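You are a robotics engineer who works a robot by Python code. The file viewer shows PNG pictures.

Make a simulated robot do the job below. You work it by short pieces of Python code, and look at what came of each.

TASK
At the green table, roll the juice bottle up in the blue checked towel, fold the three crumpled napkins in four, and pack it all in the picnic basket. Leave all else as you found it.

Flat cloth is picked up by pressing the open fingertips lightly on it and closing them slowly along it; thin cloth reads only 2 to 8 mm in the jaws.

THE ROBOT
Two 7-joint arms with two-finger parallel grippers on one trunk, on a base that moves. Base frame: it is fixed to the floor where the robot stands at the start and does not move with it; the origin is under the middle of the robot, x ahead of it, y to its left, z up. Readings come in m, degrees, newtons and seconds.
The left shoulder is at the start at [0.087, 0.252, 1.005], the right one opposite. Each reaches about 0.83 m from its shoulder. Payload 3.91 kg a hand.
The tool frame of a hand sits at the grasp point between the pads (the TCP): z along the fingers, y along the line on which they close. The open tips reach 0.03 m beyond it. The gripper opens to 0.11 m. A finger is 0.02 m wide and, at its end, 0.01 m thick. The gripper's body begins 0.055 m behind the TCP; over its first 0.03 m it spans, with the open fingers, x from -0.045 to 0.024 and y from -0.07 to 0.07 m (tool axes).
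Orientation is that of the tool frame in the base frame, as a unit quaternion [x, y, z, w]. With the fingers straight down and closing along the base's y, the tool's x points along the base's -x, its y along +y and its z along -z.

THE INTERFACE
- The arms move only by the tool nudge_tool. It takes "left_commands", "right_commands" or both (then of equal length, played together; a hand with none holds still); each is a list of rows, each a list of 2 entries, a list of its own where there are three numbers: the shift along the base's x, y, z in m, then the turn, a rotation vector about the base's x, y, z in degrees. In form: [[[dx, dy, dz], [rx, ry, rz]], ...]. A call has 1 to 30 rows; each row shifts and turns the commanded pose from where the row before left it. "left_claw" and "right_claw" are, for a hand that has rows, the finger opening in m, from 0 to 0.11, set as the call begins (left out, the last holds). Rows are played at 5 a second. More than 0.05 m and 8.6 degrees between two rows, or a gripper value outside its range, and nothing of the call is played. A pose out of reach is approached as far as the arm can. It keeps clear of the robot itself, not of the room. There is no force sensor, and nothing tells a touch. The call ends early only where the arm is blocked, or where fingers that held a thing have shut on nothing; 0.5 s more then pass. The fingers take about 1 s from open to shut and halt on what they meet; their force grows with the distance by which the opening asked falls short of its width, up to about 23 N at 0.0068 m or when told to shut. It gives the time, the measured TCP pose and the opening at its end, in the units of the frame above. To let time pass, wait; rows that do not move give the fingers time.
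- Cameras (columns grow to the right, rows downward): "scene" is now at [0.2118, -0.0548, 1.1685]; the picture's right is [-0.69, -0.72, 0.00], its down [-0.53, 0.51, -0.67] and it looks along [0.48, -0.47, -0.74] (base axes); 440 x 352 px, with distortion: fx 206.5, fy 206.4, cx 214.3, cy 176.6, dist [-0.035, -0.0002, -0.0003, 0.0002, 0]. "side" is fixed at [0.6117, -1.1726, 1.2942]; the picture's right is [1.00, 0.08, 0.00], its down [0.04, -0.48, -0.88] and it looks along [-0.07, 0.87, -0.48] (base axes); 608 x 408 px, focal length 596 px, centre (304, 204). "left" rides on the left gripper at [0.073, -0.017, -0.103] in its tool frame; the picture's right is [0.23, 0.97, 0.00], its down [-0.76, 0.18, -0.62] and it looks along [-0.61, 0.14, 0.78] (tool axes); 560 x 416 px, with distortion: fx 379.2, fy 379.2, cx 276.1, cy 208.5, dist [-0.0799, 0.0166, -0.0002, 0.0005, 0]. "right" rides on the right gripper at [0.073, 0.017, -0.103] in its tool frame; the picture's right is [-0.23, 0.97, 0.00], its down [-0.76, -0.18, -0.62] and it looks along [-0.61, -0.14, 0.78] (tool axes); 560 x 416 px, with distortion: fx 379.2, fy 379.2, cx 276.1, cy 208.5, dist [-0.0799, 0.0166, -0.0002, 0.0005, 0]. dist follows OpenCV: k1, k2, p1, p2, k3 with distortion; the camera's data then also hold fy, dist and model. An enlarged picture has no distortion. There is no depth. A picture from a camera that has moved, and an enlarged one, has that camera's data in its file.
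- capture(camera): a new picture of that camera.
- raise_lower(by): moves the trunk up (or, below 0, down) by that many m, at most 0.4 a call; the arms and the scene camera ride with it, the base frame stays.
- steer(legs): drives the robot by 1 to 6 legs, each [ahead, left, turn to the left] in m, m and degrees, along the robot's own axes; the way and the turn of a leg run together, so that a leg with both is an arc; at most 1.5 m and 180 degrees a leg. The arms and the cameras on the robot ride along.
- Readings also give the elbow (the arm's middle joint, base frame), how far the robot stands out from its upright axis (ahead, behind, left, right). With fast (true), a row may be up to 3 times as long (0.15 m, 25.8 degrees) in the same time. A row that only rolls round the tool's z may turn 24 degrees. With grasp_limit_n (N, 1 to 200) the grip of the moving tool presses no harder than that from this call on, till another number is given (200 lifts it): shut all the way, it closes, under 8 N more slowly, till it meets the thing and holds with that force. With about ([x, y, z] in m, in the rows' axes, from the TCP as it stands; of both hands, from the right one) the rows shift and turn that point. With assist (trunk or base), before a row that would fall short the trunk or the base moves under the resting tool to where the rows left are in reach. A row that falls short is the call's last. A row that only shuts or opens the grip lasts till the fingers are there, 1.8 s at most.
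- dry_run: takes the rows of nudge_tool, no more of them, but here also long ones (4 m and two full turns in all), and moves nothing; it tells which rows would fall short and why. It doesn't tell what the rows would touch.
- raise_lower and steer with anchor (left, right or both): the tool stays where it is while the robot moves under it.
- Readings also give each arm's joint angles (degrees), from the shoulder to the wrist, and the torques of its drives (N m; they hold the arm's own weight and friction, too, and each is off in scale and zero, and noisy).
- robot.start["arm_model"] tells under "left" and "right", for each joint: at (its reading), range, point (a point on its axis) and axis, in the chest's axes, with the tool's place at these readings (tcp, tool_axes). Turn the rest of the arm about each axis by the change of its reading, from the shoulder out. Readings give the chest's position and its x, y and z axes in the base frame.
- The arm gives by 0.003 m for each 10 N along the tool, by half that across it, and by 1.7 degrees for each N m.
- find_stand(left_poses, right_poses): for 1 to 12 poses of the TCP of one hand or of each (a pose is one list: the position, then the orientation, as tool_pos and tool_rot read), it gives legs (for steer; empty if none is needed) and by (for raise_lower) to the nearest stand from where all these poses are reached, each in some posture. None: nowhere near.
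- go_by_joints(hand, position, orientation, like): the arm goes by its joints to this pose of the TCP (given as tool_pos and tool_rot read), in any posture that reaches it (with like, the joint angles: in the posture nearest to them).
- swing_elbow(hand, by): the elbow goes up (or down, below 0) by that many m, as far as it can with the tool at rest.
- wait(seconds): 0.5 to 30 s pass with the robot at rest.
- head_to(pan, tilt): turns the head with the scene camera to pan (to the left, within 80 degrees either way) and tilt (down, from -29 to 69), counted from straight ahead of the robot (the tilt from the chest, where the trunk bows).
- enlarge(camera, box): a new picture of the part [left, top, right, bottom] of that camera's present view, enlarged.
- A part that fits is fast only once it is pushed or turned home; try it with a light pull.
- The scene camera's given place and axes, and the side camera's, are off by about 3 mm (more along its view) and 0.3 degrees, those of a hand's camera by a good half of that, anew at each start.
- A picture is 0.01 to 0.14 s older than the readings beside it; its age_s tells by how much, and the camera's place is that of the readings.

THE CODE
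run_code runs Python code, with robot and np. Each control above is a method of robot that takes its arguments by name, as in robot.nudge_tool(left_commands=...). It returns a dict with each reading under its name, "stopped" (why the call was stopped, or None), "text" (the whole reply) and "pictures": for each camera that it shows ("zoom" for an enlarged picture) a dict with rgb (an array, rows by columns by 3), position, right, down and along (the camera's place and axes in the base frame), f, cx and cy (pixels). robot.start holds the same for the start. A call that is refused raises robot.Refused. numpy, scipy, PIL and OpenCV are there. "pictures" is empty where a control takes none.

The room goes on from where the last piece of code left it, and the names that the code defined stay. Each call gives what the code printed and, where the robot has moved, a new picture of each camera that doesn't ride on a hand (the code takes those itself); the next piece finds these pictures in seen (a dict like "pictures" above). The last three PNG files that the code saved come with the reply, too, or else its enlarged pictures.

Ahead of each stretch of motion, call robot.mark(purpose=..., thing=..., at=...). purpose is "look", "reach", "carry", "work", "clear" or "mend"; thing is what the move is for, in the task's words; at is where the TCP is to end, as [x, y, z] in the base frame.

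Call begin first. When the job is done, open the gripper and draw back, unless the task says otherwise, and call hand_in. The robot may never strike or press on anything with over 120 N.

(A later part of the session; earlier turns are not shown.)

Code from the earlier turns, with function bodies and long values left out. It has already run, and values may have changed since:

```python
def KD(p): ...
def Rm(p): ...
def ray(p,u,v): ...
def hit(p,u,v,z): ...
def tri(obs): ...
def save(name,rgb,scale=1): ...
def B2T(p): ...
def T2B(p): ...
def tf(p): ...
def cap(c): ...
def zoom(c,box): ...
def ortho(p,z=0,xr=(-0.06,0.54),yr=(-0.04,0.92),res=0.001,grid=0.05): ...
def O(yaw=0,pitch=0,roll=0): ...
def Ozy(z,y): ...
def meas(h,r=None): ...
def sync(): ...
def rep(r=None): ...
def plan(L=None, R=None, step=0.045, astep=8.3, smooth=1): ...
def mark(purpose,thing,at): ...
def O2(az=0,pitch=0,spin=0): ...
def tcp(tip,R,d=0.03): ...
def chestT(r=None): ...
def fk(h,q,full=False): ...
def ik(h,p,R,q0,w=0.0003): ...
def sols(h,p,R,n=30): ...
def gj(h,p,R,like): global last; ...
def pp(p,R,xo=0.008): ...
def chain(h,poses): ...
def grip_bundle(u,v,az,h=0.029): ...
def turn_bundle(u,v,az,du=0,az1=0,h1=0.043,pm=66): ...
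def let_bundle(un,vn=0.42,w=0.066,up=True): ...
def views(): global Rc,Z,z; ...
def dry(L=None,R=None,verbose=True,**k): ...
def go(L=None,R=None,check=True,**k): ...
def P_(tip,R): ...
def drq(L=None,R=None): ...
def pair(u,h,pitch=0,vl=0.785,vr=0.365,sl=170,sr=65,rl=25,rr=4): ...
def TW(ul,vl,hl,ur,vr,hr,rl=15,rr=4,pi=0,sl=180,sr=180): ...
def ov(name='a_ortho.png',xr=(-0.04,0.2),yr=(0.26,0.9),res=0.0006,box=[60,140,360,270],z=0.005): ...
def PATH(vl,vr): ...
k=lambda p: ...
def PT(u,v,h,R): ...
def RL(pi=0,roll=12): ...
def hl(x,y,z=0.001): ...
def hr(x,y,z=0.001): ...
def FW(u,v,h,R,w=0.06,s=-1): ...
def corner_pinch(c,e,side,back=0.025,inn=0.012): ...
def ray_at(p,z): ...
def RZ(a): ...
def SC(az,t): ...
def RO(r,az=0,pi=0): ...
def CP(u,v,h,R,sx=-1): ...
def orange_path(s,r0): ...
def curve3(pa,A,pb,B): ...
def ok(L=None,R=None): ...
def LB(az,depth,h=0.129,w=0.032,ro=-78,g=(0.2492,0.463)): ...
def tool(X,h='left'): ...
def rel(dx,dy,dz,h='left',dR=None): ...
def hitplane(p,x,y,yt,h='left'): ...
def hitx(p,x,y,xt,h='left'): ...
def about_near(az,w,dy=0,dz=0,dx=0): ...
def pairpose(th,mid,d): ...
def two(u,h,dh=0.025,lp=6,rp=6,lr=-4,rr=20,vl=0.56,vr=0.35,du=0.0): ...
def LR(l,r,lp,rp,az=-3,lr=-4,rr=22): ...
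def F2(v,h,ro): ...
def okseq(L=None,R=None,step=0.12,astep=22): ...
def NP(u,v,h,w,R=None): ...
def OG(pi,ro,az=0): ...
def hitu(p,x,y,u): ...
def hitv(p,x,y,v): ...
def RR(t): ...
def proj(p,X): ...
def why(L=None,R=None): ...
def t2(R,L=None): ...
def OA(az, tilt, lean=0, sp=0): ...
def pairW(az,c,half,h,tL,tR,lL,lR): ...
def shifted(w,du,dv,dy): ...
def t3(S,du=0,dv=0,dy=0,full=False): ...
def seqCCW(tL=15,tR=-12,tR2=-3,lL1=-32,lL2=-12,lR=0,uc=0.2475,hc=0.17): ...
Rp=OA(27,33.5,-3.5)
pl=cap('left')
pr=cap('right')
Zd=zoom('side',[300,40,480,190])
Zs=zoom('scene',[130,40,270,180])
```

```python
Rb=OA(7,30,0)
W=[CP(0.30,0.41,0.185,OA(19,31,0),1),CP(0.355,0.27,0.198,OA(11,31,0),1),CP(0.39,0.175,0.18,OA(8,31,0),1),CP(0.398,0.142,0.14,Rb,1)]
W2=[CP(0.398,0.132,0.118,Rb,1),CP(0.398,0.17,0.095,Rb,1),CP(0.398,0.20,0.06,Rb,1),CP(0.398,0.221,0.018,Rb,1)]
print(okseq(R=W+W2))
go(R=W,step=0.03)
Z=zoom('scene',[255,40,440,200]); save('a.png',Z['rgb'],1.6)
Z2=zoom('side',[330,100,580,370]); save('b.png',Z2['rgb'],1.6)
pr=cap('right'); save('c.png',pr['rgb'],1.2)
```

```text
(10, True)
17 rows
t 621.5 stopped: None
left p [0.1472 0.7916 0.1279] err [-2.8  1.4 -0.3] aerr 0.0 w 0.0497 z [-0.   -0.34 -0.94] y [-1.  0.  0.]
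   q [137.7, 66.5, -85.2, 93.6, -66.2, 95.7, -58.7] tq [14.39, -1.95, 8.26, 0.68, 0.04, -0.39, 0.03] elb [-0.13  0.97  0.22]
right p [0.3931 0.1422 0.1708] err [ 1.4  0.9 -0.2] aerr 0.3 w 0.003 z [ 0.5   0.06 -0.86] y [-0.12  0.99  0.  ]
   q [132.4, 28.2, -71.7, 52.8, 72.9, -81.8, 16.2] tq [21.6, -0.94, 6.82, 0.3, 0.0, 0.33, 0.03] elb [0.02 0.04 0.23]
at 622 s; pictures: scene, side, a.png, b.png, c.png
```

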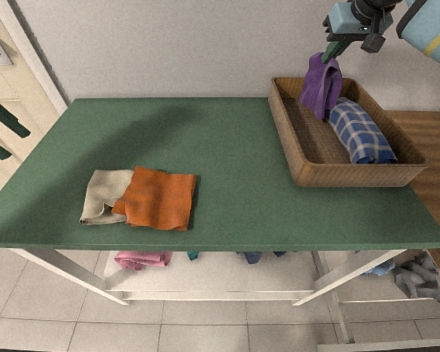

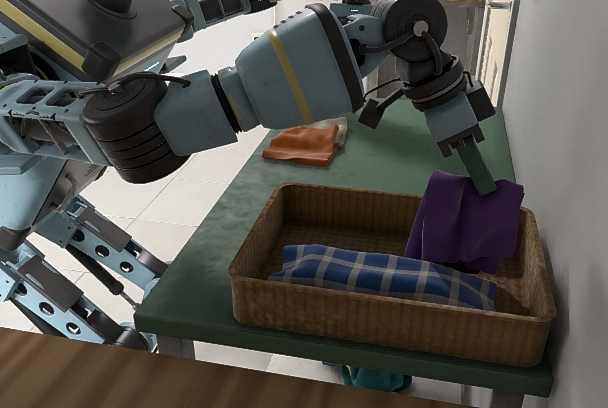

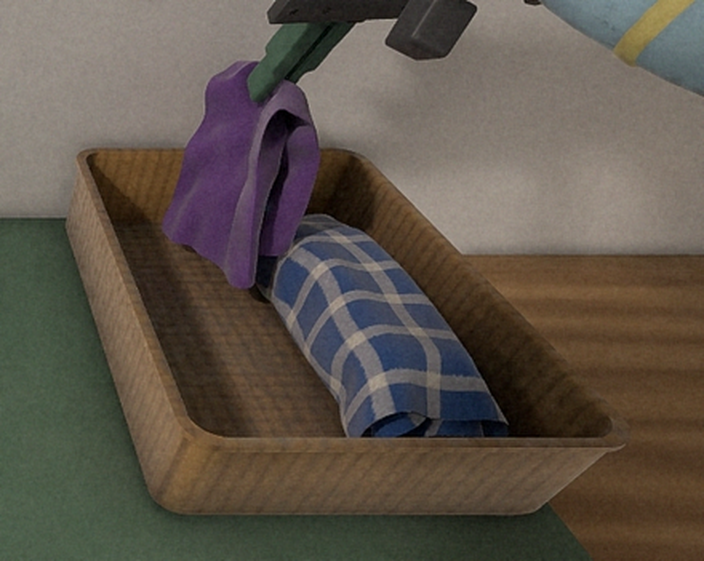

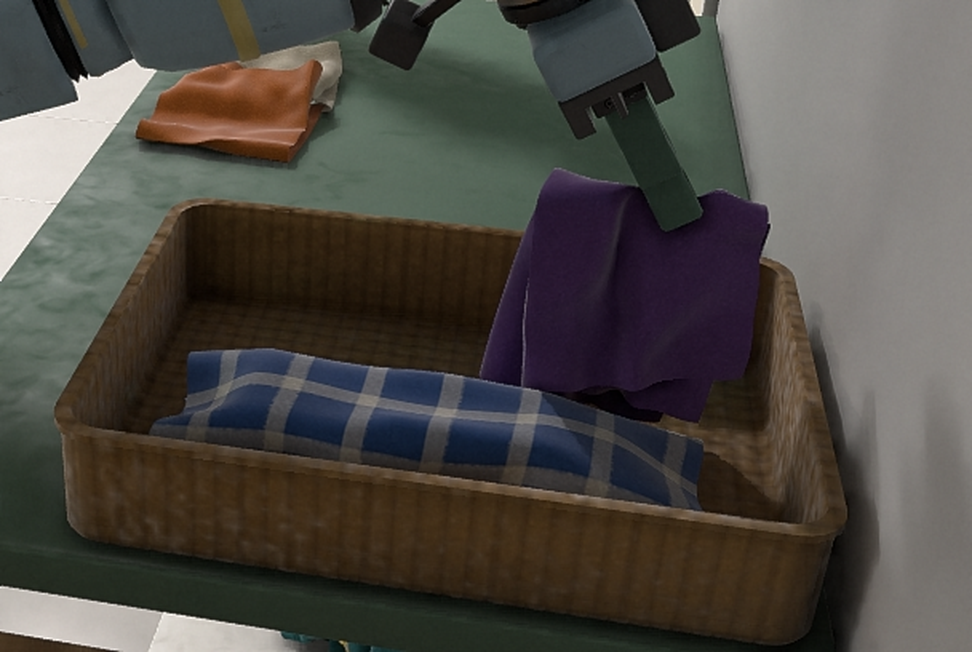

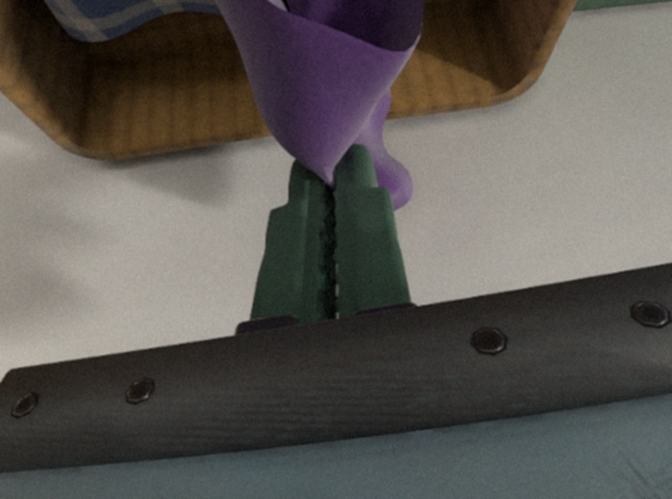

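```python
for nm,a,b in (('near bottom',(480,378),(243,288)),('far bottom',(699,421),(163,228)),('top near',(555,170),(290,100)),('top far',(768,208),(212,85))):
    print(nm,tri([(Z2,a[0]/1.6,a[1]/1.6),(Z,b[0]/1.6,b[1]/1.6)]))
for nm,a in (('tophalf near',(523,388)),('top layer far',(745,377))):
    print(nm,[np.round(hitv(Z2,a[0]/1.6,a[1]/1.6,v),3) for v in (0.11,0.125,0.14)])
print([np.round(hitu(Z,283/1.6,255/1.6,u),3) for u in (0.335,0.35)])
print([np.round(hitu(Z,272/1.6,295/1.6,u),3) for u in (0.31,0.335,0.35)])
```

```text
near bottom (array([0.3184, 0.1486, 0.0351]), array([0.0004, 0.0004]))
far bottom (array([0.4408, 0.1712, 0.0123]), array([0.0028, 0.0028]))
top near (array([0.3461, 0.158 , 0.1602]), array([0.0006, 0.0006]))
top far (array([0.4509, 0.1707, 0.1378]), array([0.0058, 0.0058]))
tophalf near [array([0.342, 0.11 , 0.058]), array([0.342, 0.125, 0.048]), array([0.342, 0.14 , 0.038])]
top layer far [array([0.447, 0.11 , 0.08 ]), array([0.45 , 0.125, 0.07 ]), array([0.453, 0.14 , 0.061])]
[array([0.335, 0.119, 0.053]), array([0.35 , 0.11 , 0.044])]
[array([0.31 , 0.129, 0.034]), array([0.335, 0.112, 0.017]), array([0.35 , 0.102, 0.006])]
at 622 s; pictures: none, as the robot has not moved
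```

```python
Rb=OA(2,33.5,0)
W=[CP(0.397,0.128,0.175,OA(5,32,0),1),CP(0.396,0.095,0.188,Rb,1),CP(0.396,0.083,0.176,Rb,1),CP(0.396,0.105,0.155,Rb,1),CP(0.396,0.138,0.128,Rb,1),CP(0.396,0.168,0.10,Rb,1)]
go(R=W,step=0.016)
Z=zoom('scene',[255,40,440,200]); save('a.png',Z['rgb'],1.6)
Z2=zoom('side',[330,100,580,370]); save('b.png',Z2['rgb'],1.6)
pr=cap('right'); save('c.png',pr['rgb'],1.2)
```

```text
16 rows
t 626.1 stopped: None
left p [0.1473 0.7913 0.1278] err [-2.7  1.  -0.4] aerr 0.2 w 0.0497 z [-0.   -0.34 -0.94] y [-1.  0.  0.]
   q [137.6, 66.5, -85.3, 93.6, -66.3, 95.6, -58.7] tq [13.49, -1.3, 8.48, 0.29, 0.06, -0.35, 0.07] elb [-0.13  0.97  0.22]
right p [0.3892 0.1693 0.1304] err [ 1.4  1.6 -0.1] aerr 0.4 w 0.003 z [ 0.55  0.02 -0.83] y [-0.03  1.   -0.  ]
   q [127.3, 30.2, -73.1, 64.1, 66.1, -77.8, 30.9] tq [20.75, -0.09, 7.39, 0.31, -0.15, 0.41, 0.03] elb [0.02 0.03 0.2 ]
at 626 s; pictures: scene, side, a.png, b.png, c.png
```

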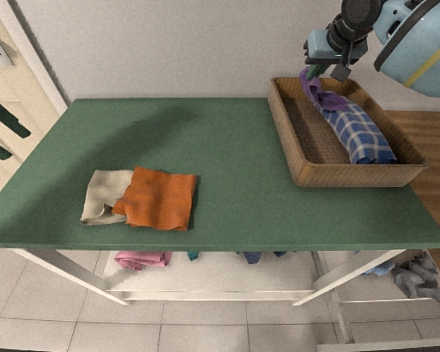

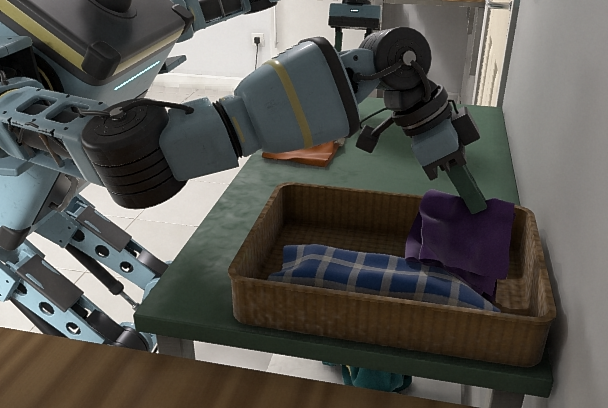

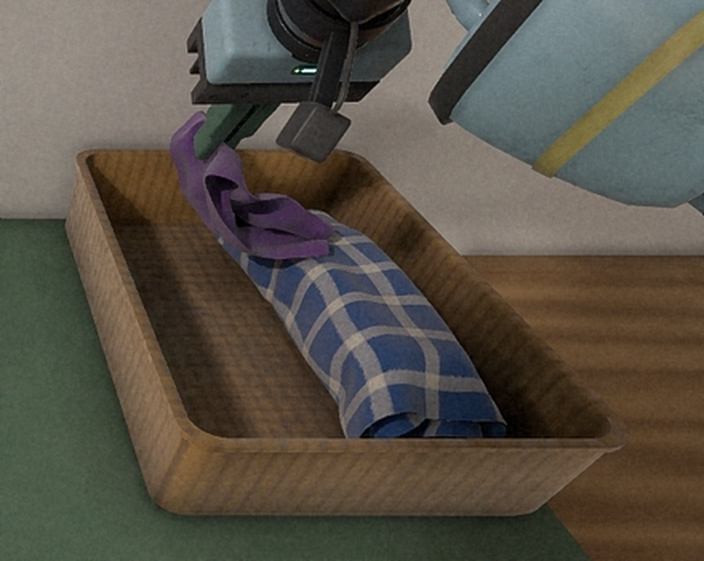

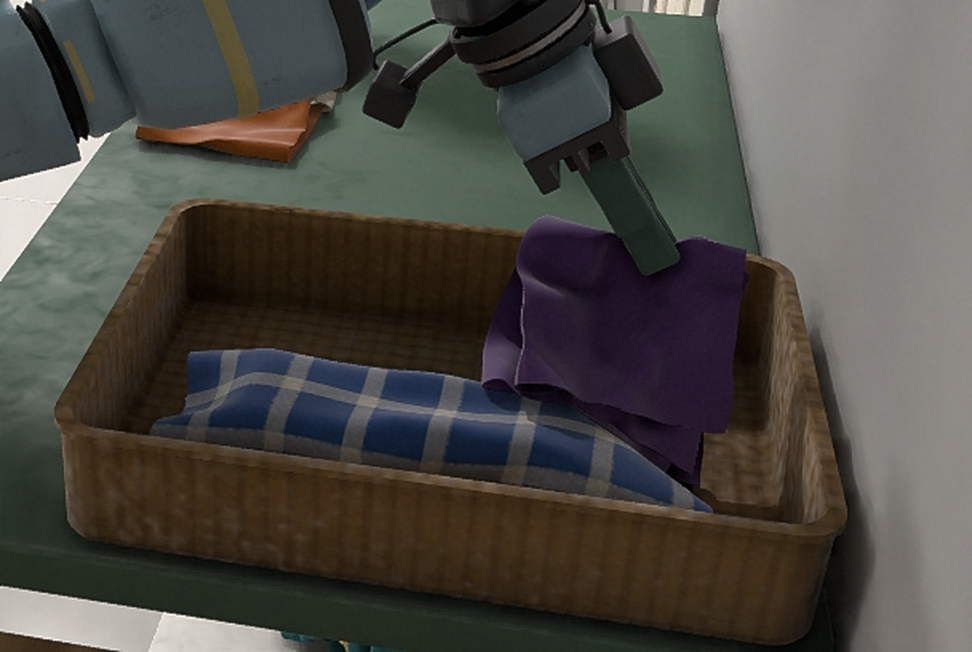

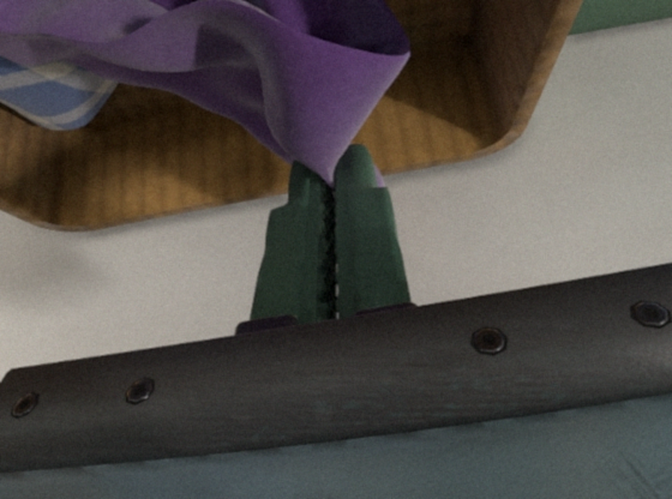

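```python
Rb=OA(1,32,0)
W=[CP(0.396,0.20,0.078,Rb,1),CP(0.396,0.222,0.055,Rb,1),CP(0.396,0.224,0.035,Rb,1)]
go(R=W,step=0.014)
Z=zoom('scene',[255,40,440,200]); save('a.png',Z['rgb'],1.6)
Z2=zoom('side',[330,100,580,370]); save('b.png',Z2['rgb'],1.6)
pr=cap('right'); save('c.png',pr['rgb'],1.2)
```

```text
8 rows
t 628.2 stopped: None
left p [0.1472 0.7913 0.1275] err [-2.8  1.1 -0.7] aerr 0.2 w 0.0497 z [-0.   -0.34 -0.94] y [-1.  0.  0.]
   q [137.8, 66.5, -85.1, 93.6, -66.2, 95.8, -58.7] tq [14.88, -1.9, 8.22, 0.28, 0.14, -0.24, 0.13] elb [-0.13  0.97  0.22]
right p [0.3899 0.2253 0.0651] err [ 1.3  1.5 -0.6] aerr 0.1 w 0.003 z [ 0.53  0.01 -0.85] y [-0.02  1.   -0.  ]
   q [123.1, 24.9, -76.7, 64.2, 62.9, -74.6, 38.4] tq [21.66, 0.61, 7.34, 0.16, -0.2, 0.37, 0.13] elb [0.03 0.06 0.18]
at 628 s; pictures: scene, side, a.png, b.png, c.png
```

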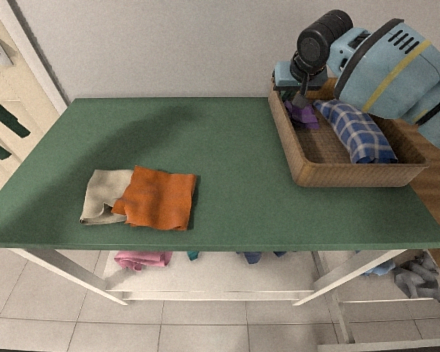

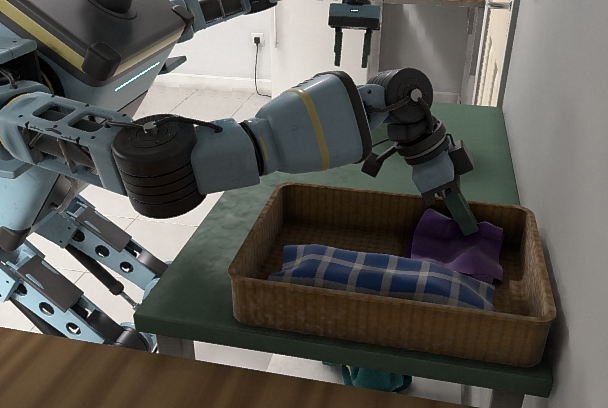

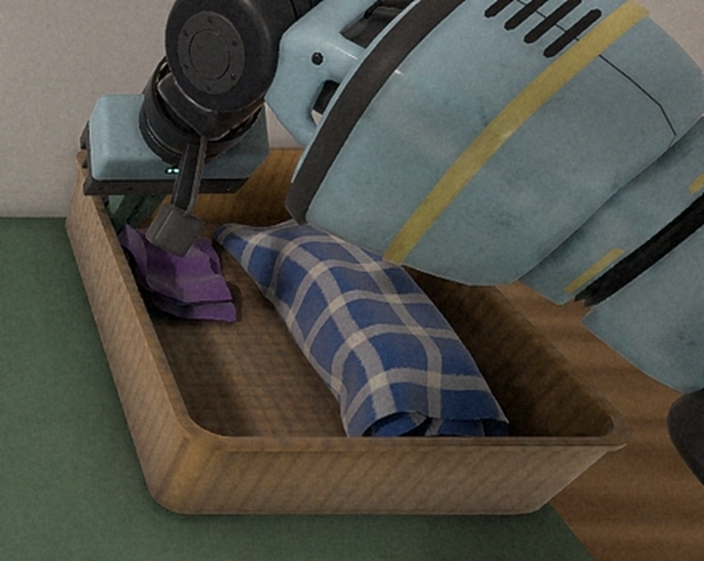

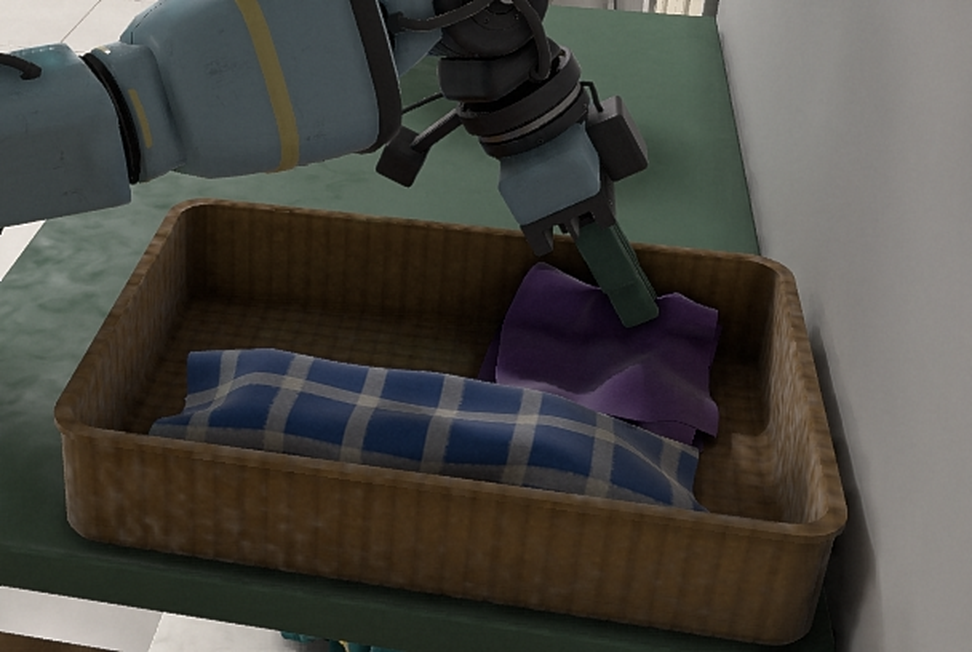

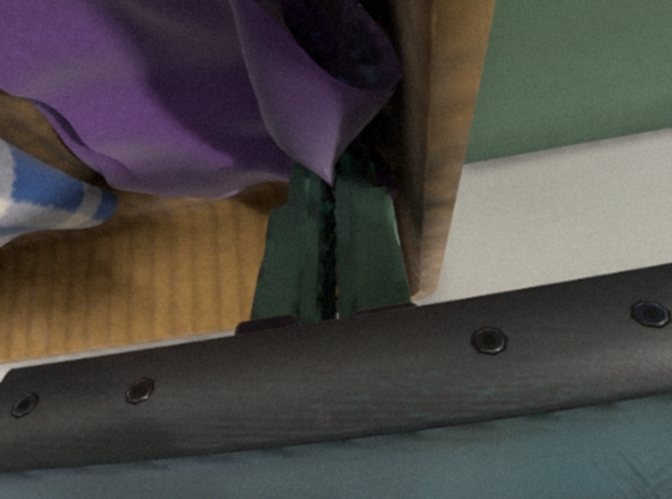

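```python
for nm,(x,y,z) in dict(nearR=(236,322,0.012),topR=(232,300,0.022),near=(160,315,0.015),flare=(216,232,0.024)).items(): print(nm,np.round(hit(Z,x/1.6,y/1.6,z),3))
for nm,(x,y,z) in dict(farR=(718,432,0.02),farR2=(700,446,0.012),farS=(718,312,0.035),nearS=(540,264,0.05)).items(): print(nm,np.round(hit(Z2,x/1.6,y/1.6,z),3))
for nm,(x,y,z) in dict(rimI=(438,50,0.07),rimO=(490,50,0.07),rimI2=(425,250,0.07),e=(35,100,0.015),e2=(105,180,0.015)).items(): print(nm,np.round(hit(pr,x/1.2,y/1.2,z),3))
```

```text
nearR [0.305 0.15  0.012]
topR [0.32  0.152 0.022]
near [0.31  0.209 0.015]
flare [0.418 0.135 0.024]
farR [0.446 0.147 0.02 ]
farR2 [0.438 0.144 0.012]
farS [0.451 0.25  0.035]
nearS [0.346 0.259 0.05 ]
rimI [0.322 0.251 0.07 ]
rimO [0.324 0.258 0.07 ]
rimI2 [0.405 0.251 0.07 ]
e [0.366 0.143 0.015]
e2 [0.415 0.133 0.015]
at 628 s; pictures: none, as the robot has not moved
```

```python
Rb=OA(1,30,0)
go(R=[CP(0.396,0.217,0.023,Rb,1),CP(0.396,0.207,0.017,Rb,1)],step=0.008)
pr0=cap('right'); save('c.png',pr0['rgb'],1.2)
mark('clear','purple napkin',CP(0.36,0.22,0.12,Rb,1)[0])
go(R=[None],rc=0.036,quiet=True)
pr=cap('right'); save('a.png',pr['rgb'],1.2)
Z2=zoom('side',[330,100,580,370]); save('b.png',Z2['rgb'],1.6)
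```

```text
4 rows
t 629.3 stopped: None
left p [0.1471 0.7913 0.1279] err [-2.9  1.1 -0.3] aerr 0.0 w 0.0497 z [-0.   -0.34 -0.94] y [-1.  0.  0.]
   q [137.8, 66.5, -85.1, 93.6, -66.2, 95.8, -58.7] tq [13.85, -1.16, 8.32, 0.81, 0.1, -0.27, 0.05] elb [-0.13  0.97  0.22]
right p [0.3905 0.208  0.0483] err [0.8 1.2 0.3] aerr 0.2 w 0.003 z [ 0.5   0.01 -0.86] y [-0.02  1.    0.  ]
   q [121.6, 26.0, -76.2, 62.8, 63.9, -74.1, 35.8] tq [19.63, 1.01, 6.99, 0.14, -0.26, 0.22, 0.03] elb [0.03 0.05 0.17]
at 630 s; pictures: scene, side, c.png, a.png, b.png
```

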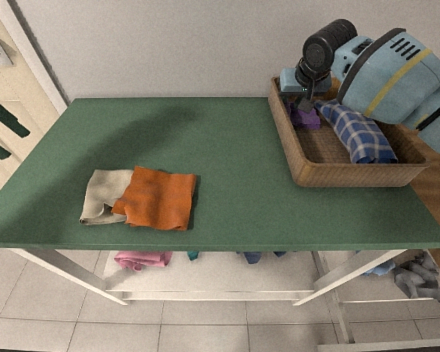

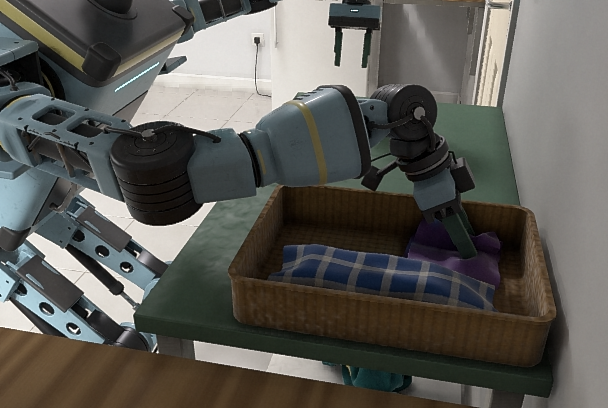

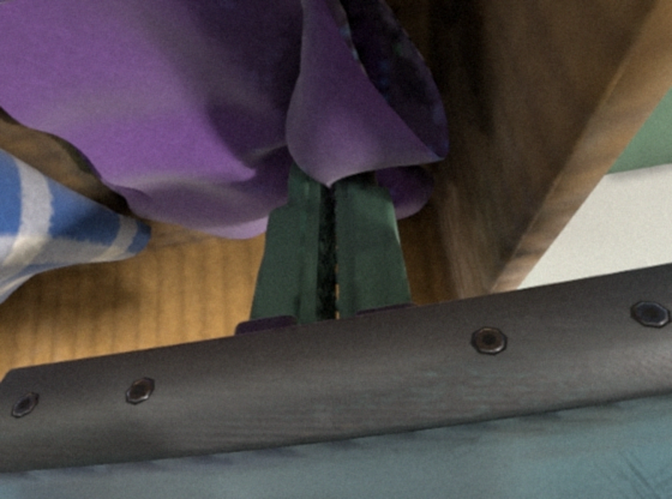

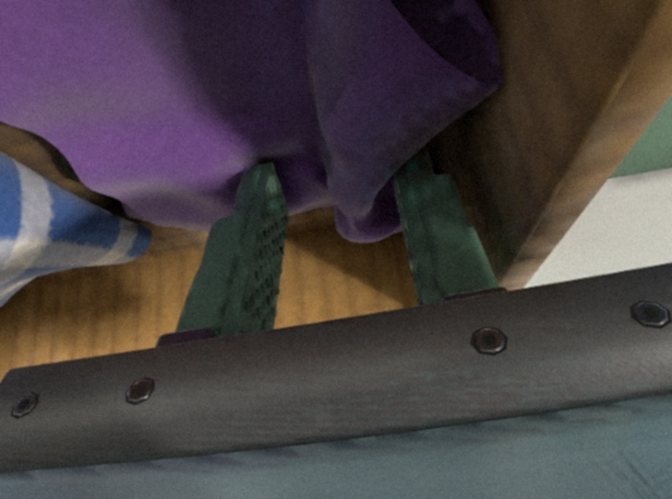

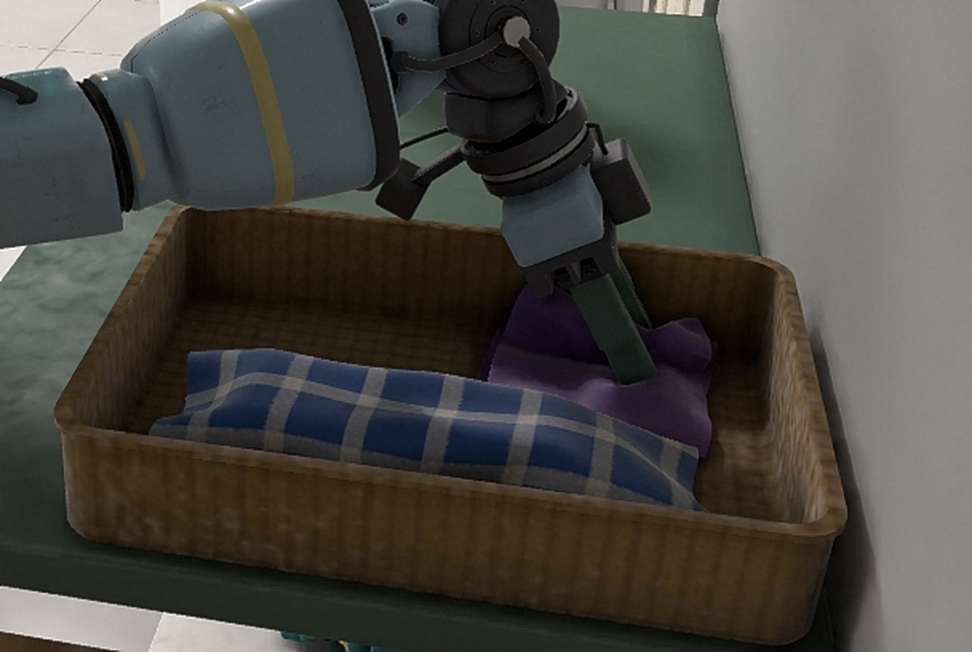

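```python
go(R=[CP(0.39,0.209,0.06,Rb,1),CP(0.36,0.215,0.115,OA(10,27,0),1),PT(0.30,0.27,0.14,O(40,18,3))],step=[0.015,0.03,0.04])
Z=zoom('scene',[255,60,400,200]); save('a.png',Z['rgb'],1.8)
Z2=zoom('side',[360,170,560,330]); save('b.png',Z2['rgb'],1.8)
pr=cap('right'); save('c.png',pr['rgb'],1.4)
```

```text
10 rows
t 632.4 stopped: None
left p [0.1473 0.791  0.1279] err [-2.7  0.8 -0.3] aerr 0.2 w 0.0497 z [-0.   -0.34 -0.94] y [-1.  0.  0.]
   q [137.9, 66.4, -85.1, 93.5, -66.2, 95.8, -58.6] tq [13.95, -0.92, 8.18, 0.88, 0.02, -0.4, 0.16] elb [-0.13  0.97  0.22]
right p [0.2923 0.2695 0.1677] err [ 1.6  1.  -0.8] aerr 0.2 w 0.0361 z [ 0.31  0.05 -0.95] y [-0.61  0.78 -0.15]
   q [133.6, 24.8, -73.1, 73.9, 79.8, -97.3, 8.1] tq [20.08, -0.43, 7.38, -0.65, -0.04, 0.1, 0.01] elb [0.03 0.06 0.24]
at 632 s; pictures: scene, side, a.png, b.png, c.png
```

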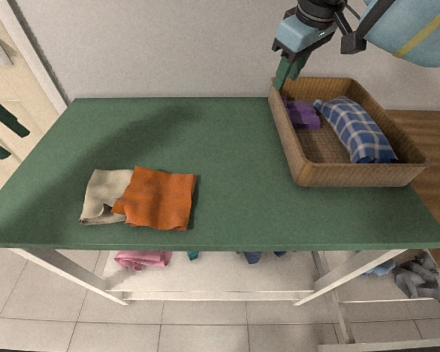

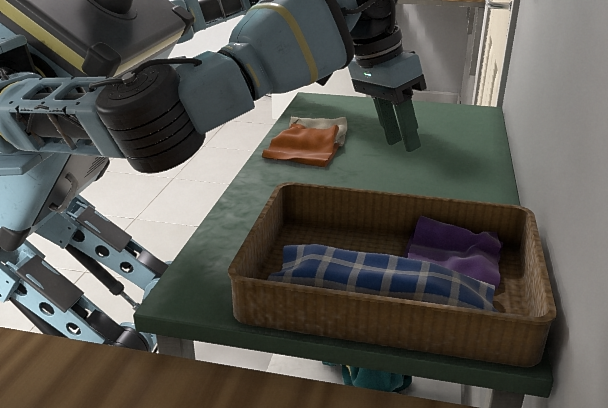

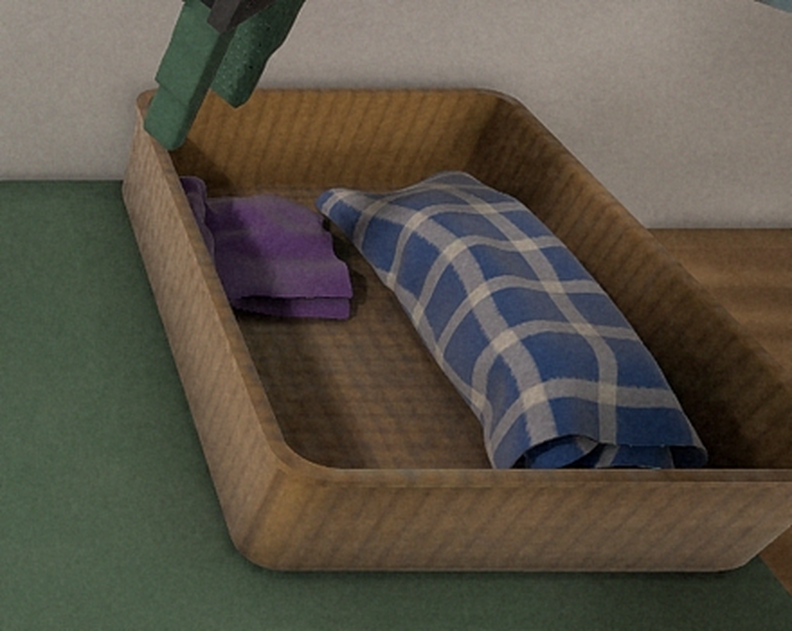

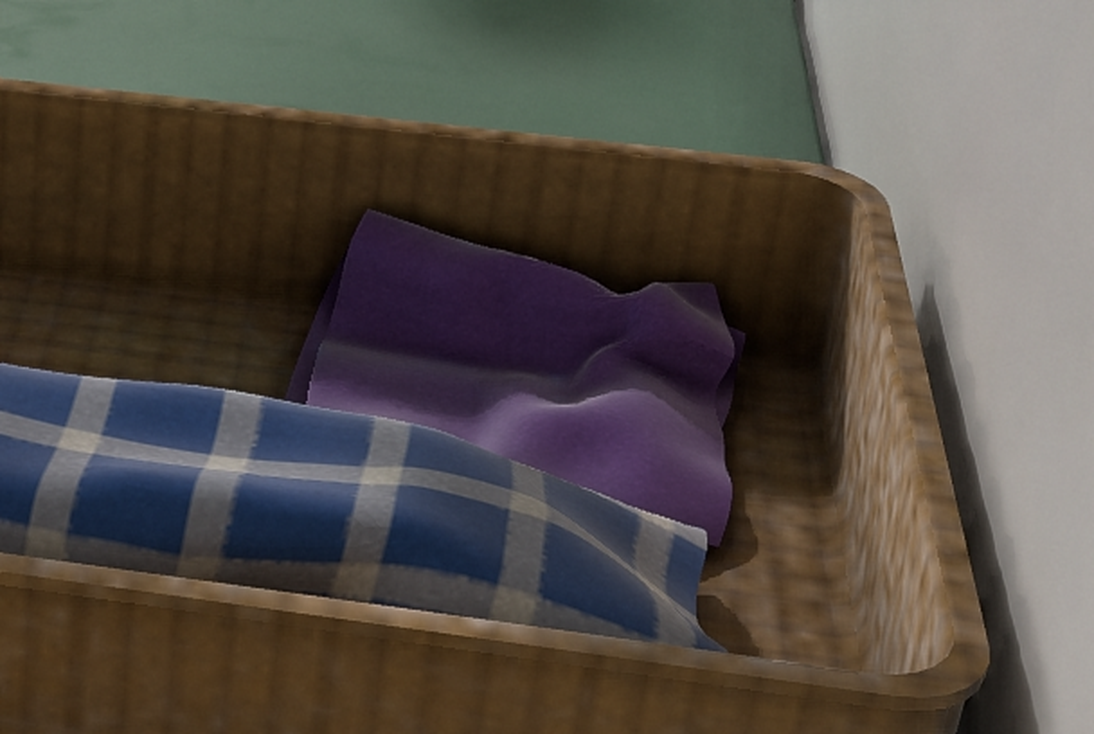

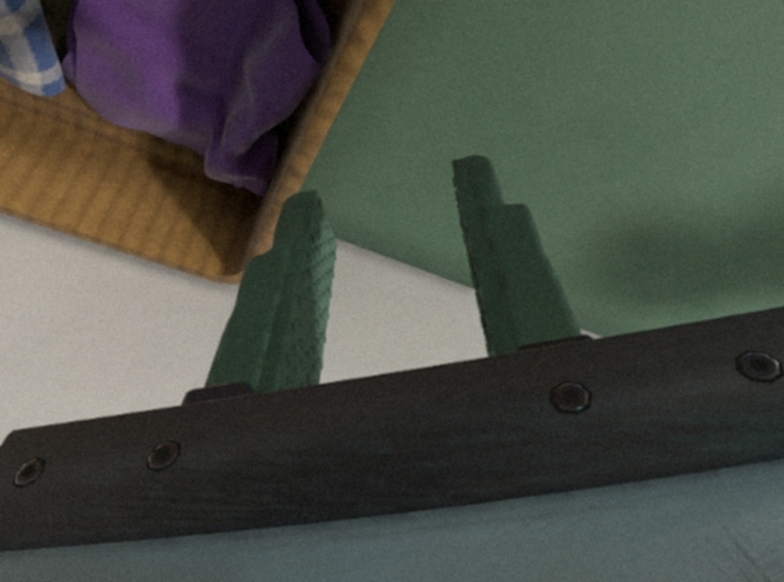

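```python
def pairCW(az,c,half,h,tL,tR,lL,lR):
    d=RZ(az).apply([1,0,0]); c=np.array([c[0],c[1],h])
    return PT(*(c+half*d),OA(az,tL,lL,180)),PT(*(c-half*d),OA(az,tR,lR,0))
def seqCW(tL0=0,tL=15,tR0=15,tR=25,lL=-18,lR=-5,uc=0.2475,vf=0.14):
    return [pairCW(90,(0.14,0.57),0.0625,0.06,tL0,tR0,0,0),pairCW(90,(0.14,0.57),0.0625,0.0,tL0,tR0,0,0),pairCW(90,(0.12,0.55),0.0625,0.13,tL0,tR0,0,0),
      pairCW(45,(0.2,0.42),0.0625,0.15,(tL+tL0)/2,(tR+tR0)/2,lL/3,0),pairCW(0,(uc,0.29),0.0625,0.16,tL,tR,lL,lR),pairCW(0,(uc,0.19),0.0625,0.12,tL,tR,lL,lR),pairCW(0,(uc,vf),0.0625,0.02,tL,tR,lL,lR)]
for kw in (dict(),dict(tL=22,tR=30),dict(lL=-10,tL=22,tR=30)):
    for off in ((0,0,0),(0,-0.06,0),(0.02,-0.06,0),(0,-0.06,-8)):
        print(kw,off,t3(seqCW(**kw),*off))
```

```text
{} (0, 0, 0) ([9, 10, 12, 15, 18, 19, 20], "left hand would fall short: row 18, 19, 20 (row 18: the arm would meet the robot's body; short by 0.042 m and 11.0 degrees; n")
{} (0, -0.06, 0) ([9, 10, 12, 15, 18, 19, 20], "left hand would fall short: row 19, 20 (row 19: the arm would meet the robot's body; short by 0.081 m and 0.0 degrees; no cle")
{} (0.02, -0.06, 0) ([9, 10, 12, 15, 18, 19, 20], "left hand would fall short: row 19, 20 (row 19: the arm would meet the robot's body; short by 0.057 m and 0.0 degrees; no cle")
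{} (0, -0.06, -8) ([8, 9, 11, 14, 17, 18, 19], 'left hand would fall short: row 7, 8, 9, 10, 11, 12, 13, 14, 15, 16, 17, 18, 19 (row 7: joint 6, 7 at its end (1 is at the sh')
{'tL': 22, 'tR': 30} (0, 0, 0) ([9, 10, 12, 15, 18, 19, 20], "left hand would fall short: row 18, 19, 20 (row 18: the arm would meet the robot's body; short by 0.017 m and 4.0 degrees; no")
{'tL': 22, 'tR': 30} (0, -0.06, 0) ([9, 10, 12, 15, 18, 19, 20], "left hand would fall short: row 19, 20 (row 19: the arm would meet the robot's body; short by 0.051 m and 0.0 degrees; no cle")
{'tL': 22, 'tR': 30} (0.02, -0.06, 0) ([9, 10, 12, 15, 18, 19, 20], "left hand would fall short: row 19, 20 (row 19: the arm would meet the robot's body; short by 0.031 m and 0.0 degrees; no cle")
{'tL': 22, 'tR': 30} (0, -0.06, -8) ([8, 9, 11, 14, 17, 18, 19], 'left hand would fall short: row 7, 8, 9, 10, 11, 12, 13, 14, 15, 16, 17, 18, 19 (row 7: joint 6, 7 at its end (1 is at the sh')
{'lL': -10, 'tL': 22, 'tR': 30} (0, 0, 0) ([9, 10, 12, 15, 18, 19, 20], "left hand would fall short: row 18, 19, 20 (row 18: the arm would meet the robot's body; short by 0.054 m and 14.0 degrees; n")
{'lL': -10, 'tL': 22, 'tR': 30} (0, -0.06, 0) ([9, 10, 12, 15, 18, 19, 20], "left hand would fall short: row 19, 20 (row 19: the arm would meet the robot's body; short by 0.087 m and 0.0 degrees; no cle")
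{'lL': -10, 'tL': 22, 'tR': 30} (0.02, -0.06, 0) ([9, 10, 12, 15, 18, 19, 20], "left hand would fall short: row 19, 20 (row 19: the arm would meet the robot's body; short by 0.067 m and 0.0 degrees; no cle")
{'lL': -10, 'tL': 22, 'tR': 30} (0, -0.06, -8) ([8, 9, 11, 14, 17, 18, 19], 'left hand would fall short: row 7, 8, 9, 10, 11, 12, 13, 14, 15, 16, 17, 18, 19 (row 7: joint 6, 7 at its end (1 is at the sh')
at 632 s; pictures: scene, side
```

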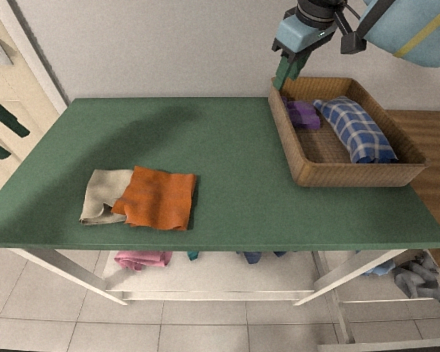

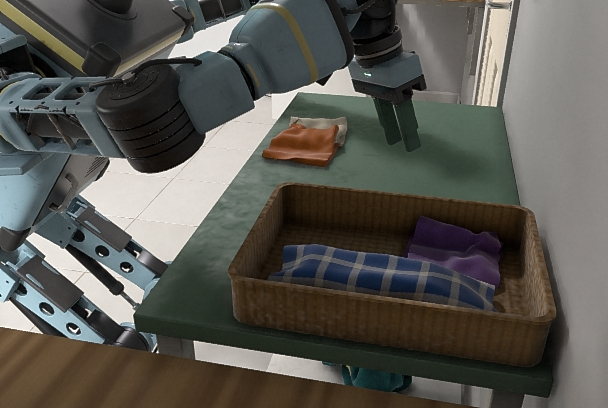

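```python
def seq2(vt,ht,lL1,lR1,tL=18,tR=5,lL2=-10,vf=0.212,uc=0.2475):
    return [pairW(-60,(0.2,0.40),0.0625,0.17,tL,0,-10,0),pairW(0,(uc,0.22),0.0625,0.19,tL,tR,lL1*0.7,lR1*0.7),pairW(0,(uc,vt),0.0625,ht,tL,tR,lL1,lR1),
            pairW(0,(uc,0.17),0.0625,0.085,tL,tR,-26,lR1*0.6),pairW(0,(uc,vf),0.0625,0.02,tL,tR,lL2,lR1*0.3)]
for dv in (-0.06,-0.075):
  for vt,ht,lL1,lR1 in ((0.125,0.13,-32,-10),(0.125,0.13,-38,-15),(0.11,0.15,-40,-15),(0.10,0.16,-45,-15),(0.09,0.165,-48,-20),(0.11,0.15,-40,0)):
    r=t3(seq2(vt,ht,lL1,lR1),0,dv,0); print(dv,vt,ht,lL1,lR1,r)
```

```text
-0.06 0.125 0.13 -32 -10 ([4, 7, 8, 9, 10], 'left hand would fall short: row 7 (row 7: the arm would meet the other arm; short by 0.003 m and 1.0 degrees; another posture')
-0.06 0.125 0.13 -38 -15 ([4, 7, 8, 9, 10], 'left hand would fall short: row 7 (row 7: the arm would meet the other arm; short by 0.01 m and 3.0 degrees; another posture ')
-0.06 0.11 0.15 -40 -15 True
-0.06 0.1 0.16 -45 -15 True
-0.06 0.09 0.165 -48 -20 True
-0.06 0.11 0.15 -40 0 True
-0.075 0.125 0.13 -32 -10 ([4, 7, 8, 9, 10], 'left hand would fall short: row 7 (row 7: the arm would meet the other arm; short by 0.004 m and 1.0 degrees; another posture')
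-0.075 0.125 0.13 -38 -15 ([4, 7, 8, 9, 10], 'left hand would fall short: row 7 (row 7: the arm would meet the other arm; short by 0.013 m and 3.0 degrees; another posture')
-0.075 0.11 0.15 -40 -15 ([4, 7, 8, 9, 10], 'left hand would fall short: row 7 (row 7: the arm would meet the other arm; short by 0.005 m and 1.0 degrees; another posture')
-0.075 0.1 0.16 -45 -15 True
-0.075 0.09 0.165 -48 -20 ([4, 7, 9, 10, 11], 'left hand would fall short: row 7 (row 7: the arm would meet the other arm; short by 0.01 m and 3.0 degrees; another posture ')
-0.075 0.11 0.15 -40 0 True
at 632 s; pictures: scene, side
```

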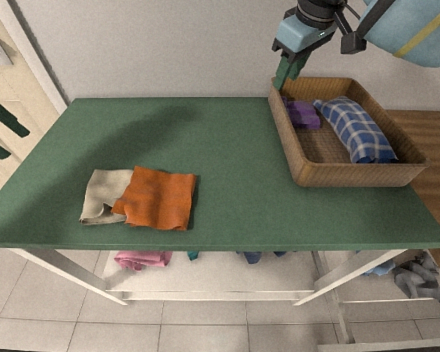

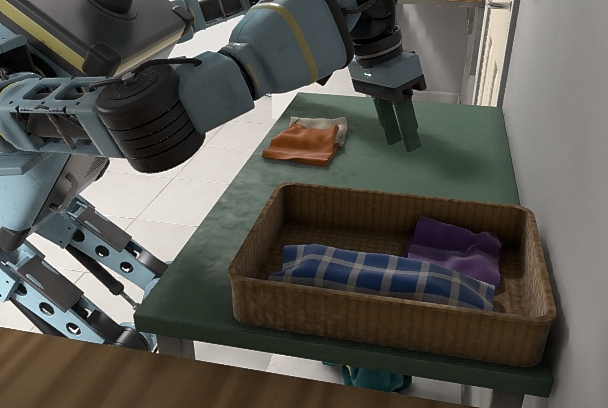

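```python
mark('reach','orange and beige napkins',PT(0.30,0.21,0.14,O(40,18,3))[0])
r=robot.steer(legs=[[0.008,-0.062,0]]); last=r; sync(); print(r['text'][:300]); rep()
print(B2T(r['chest position']))
Zs=zoom('scene',[40,140,200,260]); save('a.png',Zs['rgb'],1.8)
im=ortho(Zs,z=0.008,xr=(0.0,0.22),yr=(0.42,0.74),res=0.0003,grid=0.02); save('b.png',im,1)
Zd=zoom('side',[250,105,370,180]); save('c.png',Zd['rgb'],1.8)
```

```text
time_s: 634.0
left_tool_pos: [0.6093, 0.0896, 0.9479]
left_tool_rot: [-0.647, 0.743, -0.114, -0.131]
left_grip_width: 0.0497
left_joint angles: [137.9, 66.5, -85.1, 93.5, -66.2, 95.8, -58.6]
left_joint torques: [13.81, -1.14, 8.24, 0.53, 0.07, -0.37, 0.24]
left_elbow: [0.363, 0.3032, 1.039]
right_to
t 634.0 stopped: None
left p [0.1551 0.7274 0.1279] err [0. 0. 0.] aerr 0.0 w 0.0497 z [-0.   -0.34 -0.94] y [-1.  0.  0.]
   q [137.9, 66.5, -85.1, 93.5, -66.2, 95.8, -58.6] tq [13.81, -1.14, 8.24, 0.53, 0.07, -0.37, 0.24] elb [-0.12  0.91  0.22]
right p [0.2998 0.2058 0.1682] err [0. 0. 0.] aerr 0.0 w 0.0361 z [ 0.31  0.05 -0.95] y [-0.61  0.78 -0.15]
   q [133.7, 24.8, -73.1, 73.8, 79.8, -97.5, 8.2] tq [19.79, 0.05, 7.52, -0.59, -0.13, 0.19, 0.07] elb [ 0.04 -0.01  0.24]
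[-0.2899  0.3593  0.1944]
at 634 s; pictures: scene, side, a.png, b.png, c.png
```

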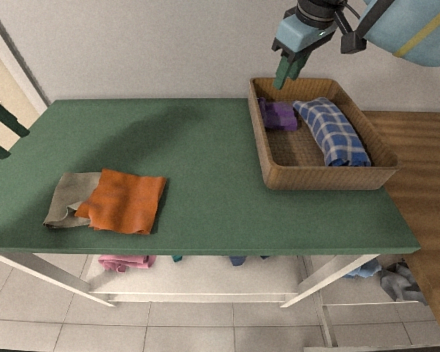

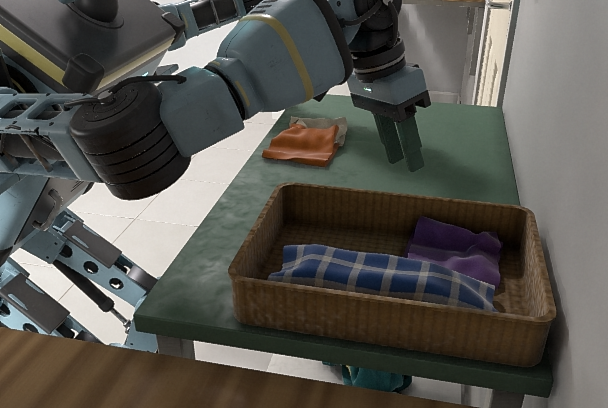

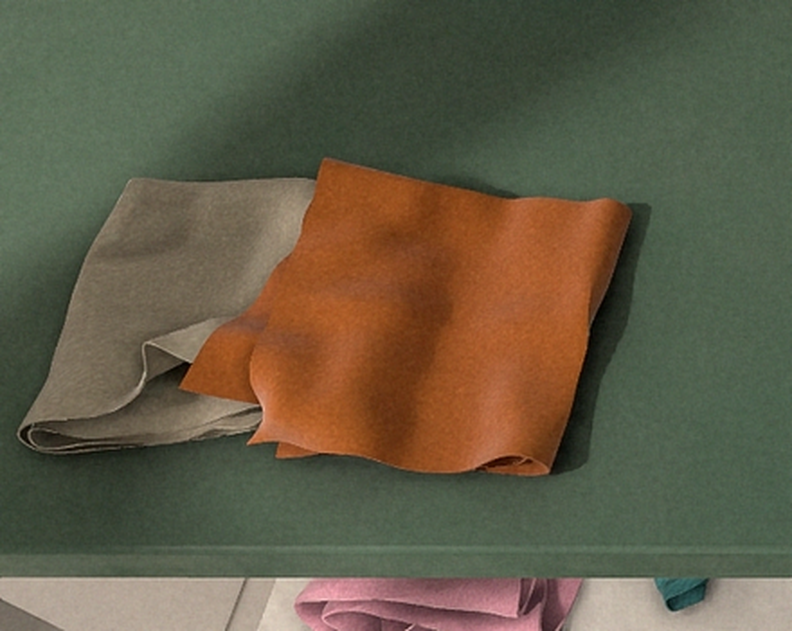

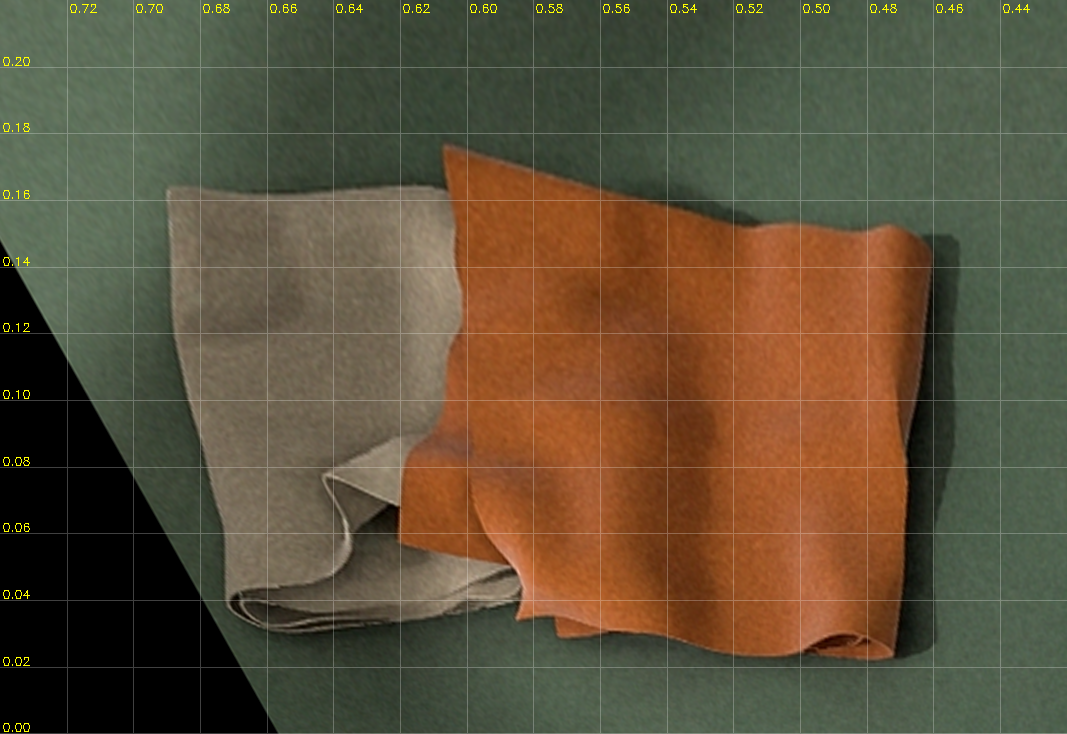

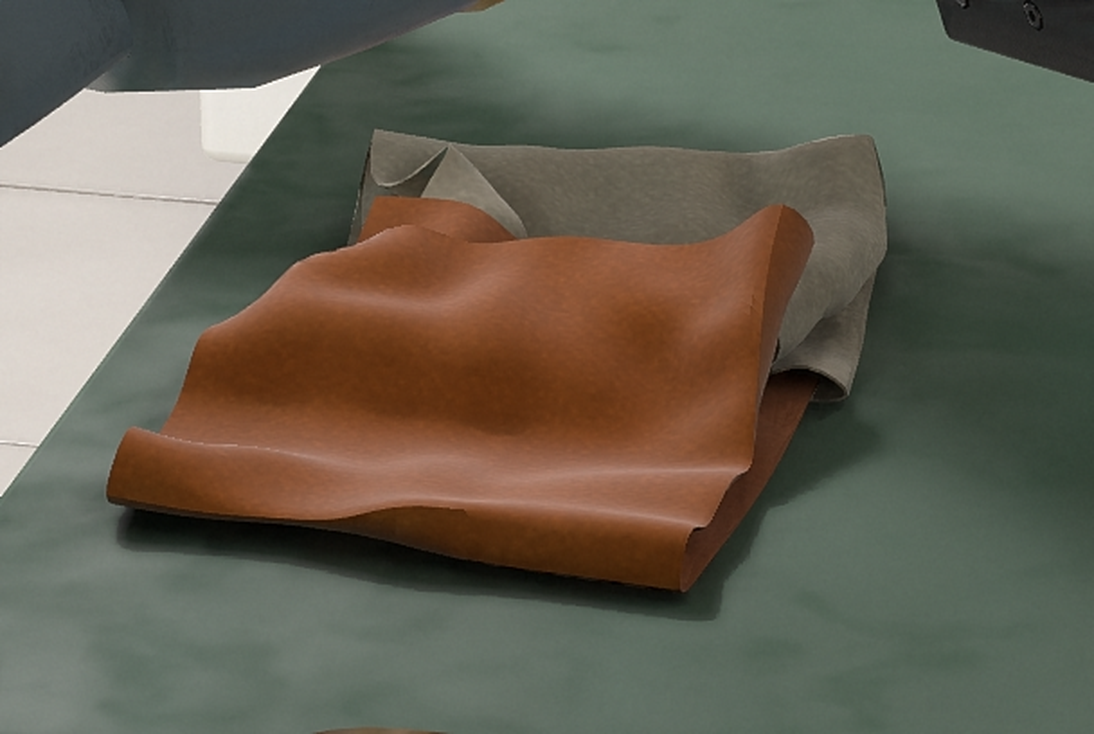

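```python
print(tri([(Zd,748/1.8,468/1.8),(Zs,520/1.8,198/1.8)]), tri([(Zd,785/1.8,206/1.8),(Zs,325/1.8,160/1.8)]), tri([(Zd,872/1.8,136/1.8),(Zs,131/1.8,179/1.8)]), tri([(Zd,684/1.8,590/1.8),(Zs,631/1.8,208/1.8)]))
BC=B2T(last['chest position']); BC[2]=0
RL=OA(-90,18,-3.5,180); RRt=OA(-90,-10,-3.5,180)
def pw(az,c,half,h,tL,tR,lL,lR,off=0.0):
    d=RZ(az).apply([1,0,0]); n=RZ(az).apply([0,1,0]); c=np.array([c[0],c[1],h])
    return PT(*(c-half*d+off*n),OA(az,tL,lL,180)),PT(*(c+half*d-off*n),OA(az,tR,lR,180))
S=[(CP(0.151,0.635,0.05,RL,-1),CP(0.141,0.507,0.05,RRt,1)),(CP(0.151,0.635,0.0,RL,-1),CP(0.141,0.507,0.0,RRt,1)),
   pw(-90,(0.11,0.565),0.064,0.04,18,-10,-3,-3),pw(-85,(0.07,0.55),0.064,0.11,18,-10,0,0),pw(-70,(0.12,0.48),0.064,0.16,18,-7,-5,0),pw(-35,(0.21,0.35),0.064,0.195,18,0,-18,-5),pw(0,(0.247,0.2),0.064,0.195,18,5,-33,-8),
   pw(0,(0.247,0.10),0.064,0.17,18,5,-45,-12),pw(0,(0.247,0.17),0.064,0.095,18,5,-27,-8),pw(0,(0.247,0.212),0.064,0.02,18,5,-10,-3)]
print(t3(S,full=True))
```

```text
(array([0.1556, 0.5132, 0.0083]), array([0.003, 0.003])) (array([0.1505, 0.5857, 0.0389]), array([0.003, 0.003])) (array([0.1555, 0.6799, 0.0211]), array([0.0032, 0.0032])) (array([0.1522, 0.4634, 0.0036]), array([0.0017, 0.0017]))
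True
at 634 s; pictures: scene, side
```

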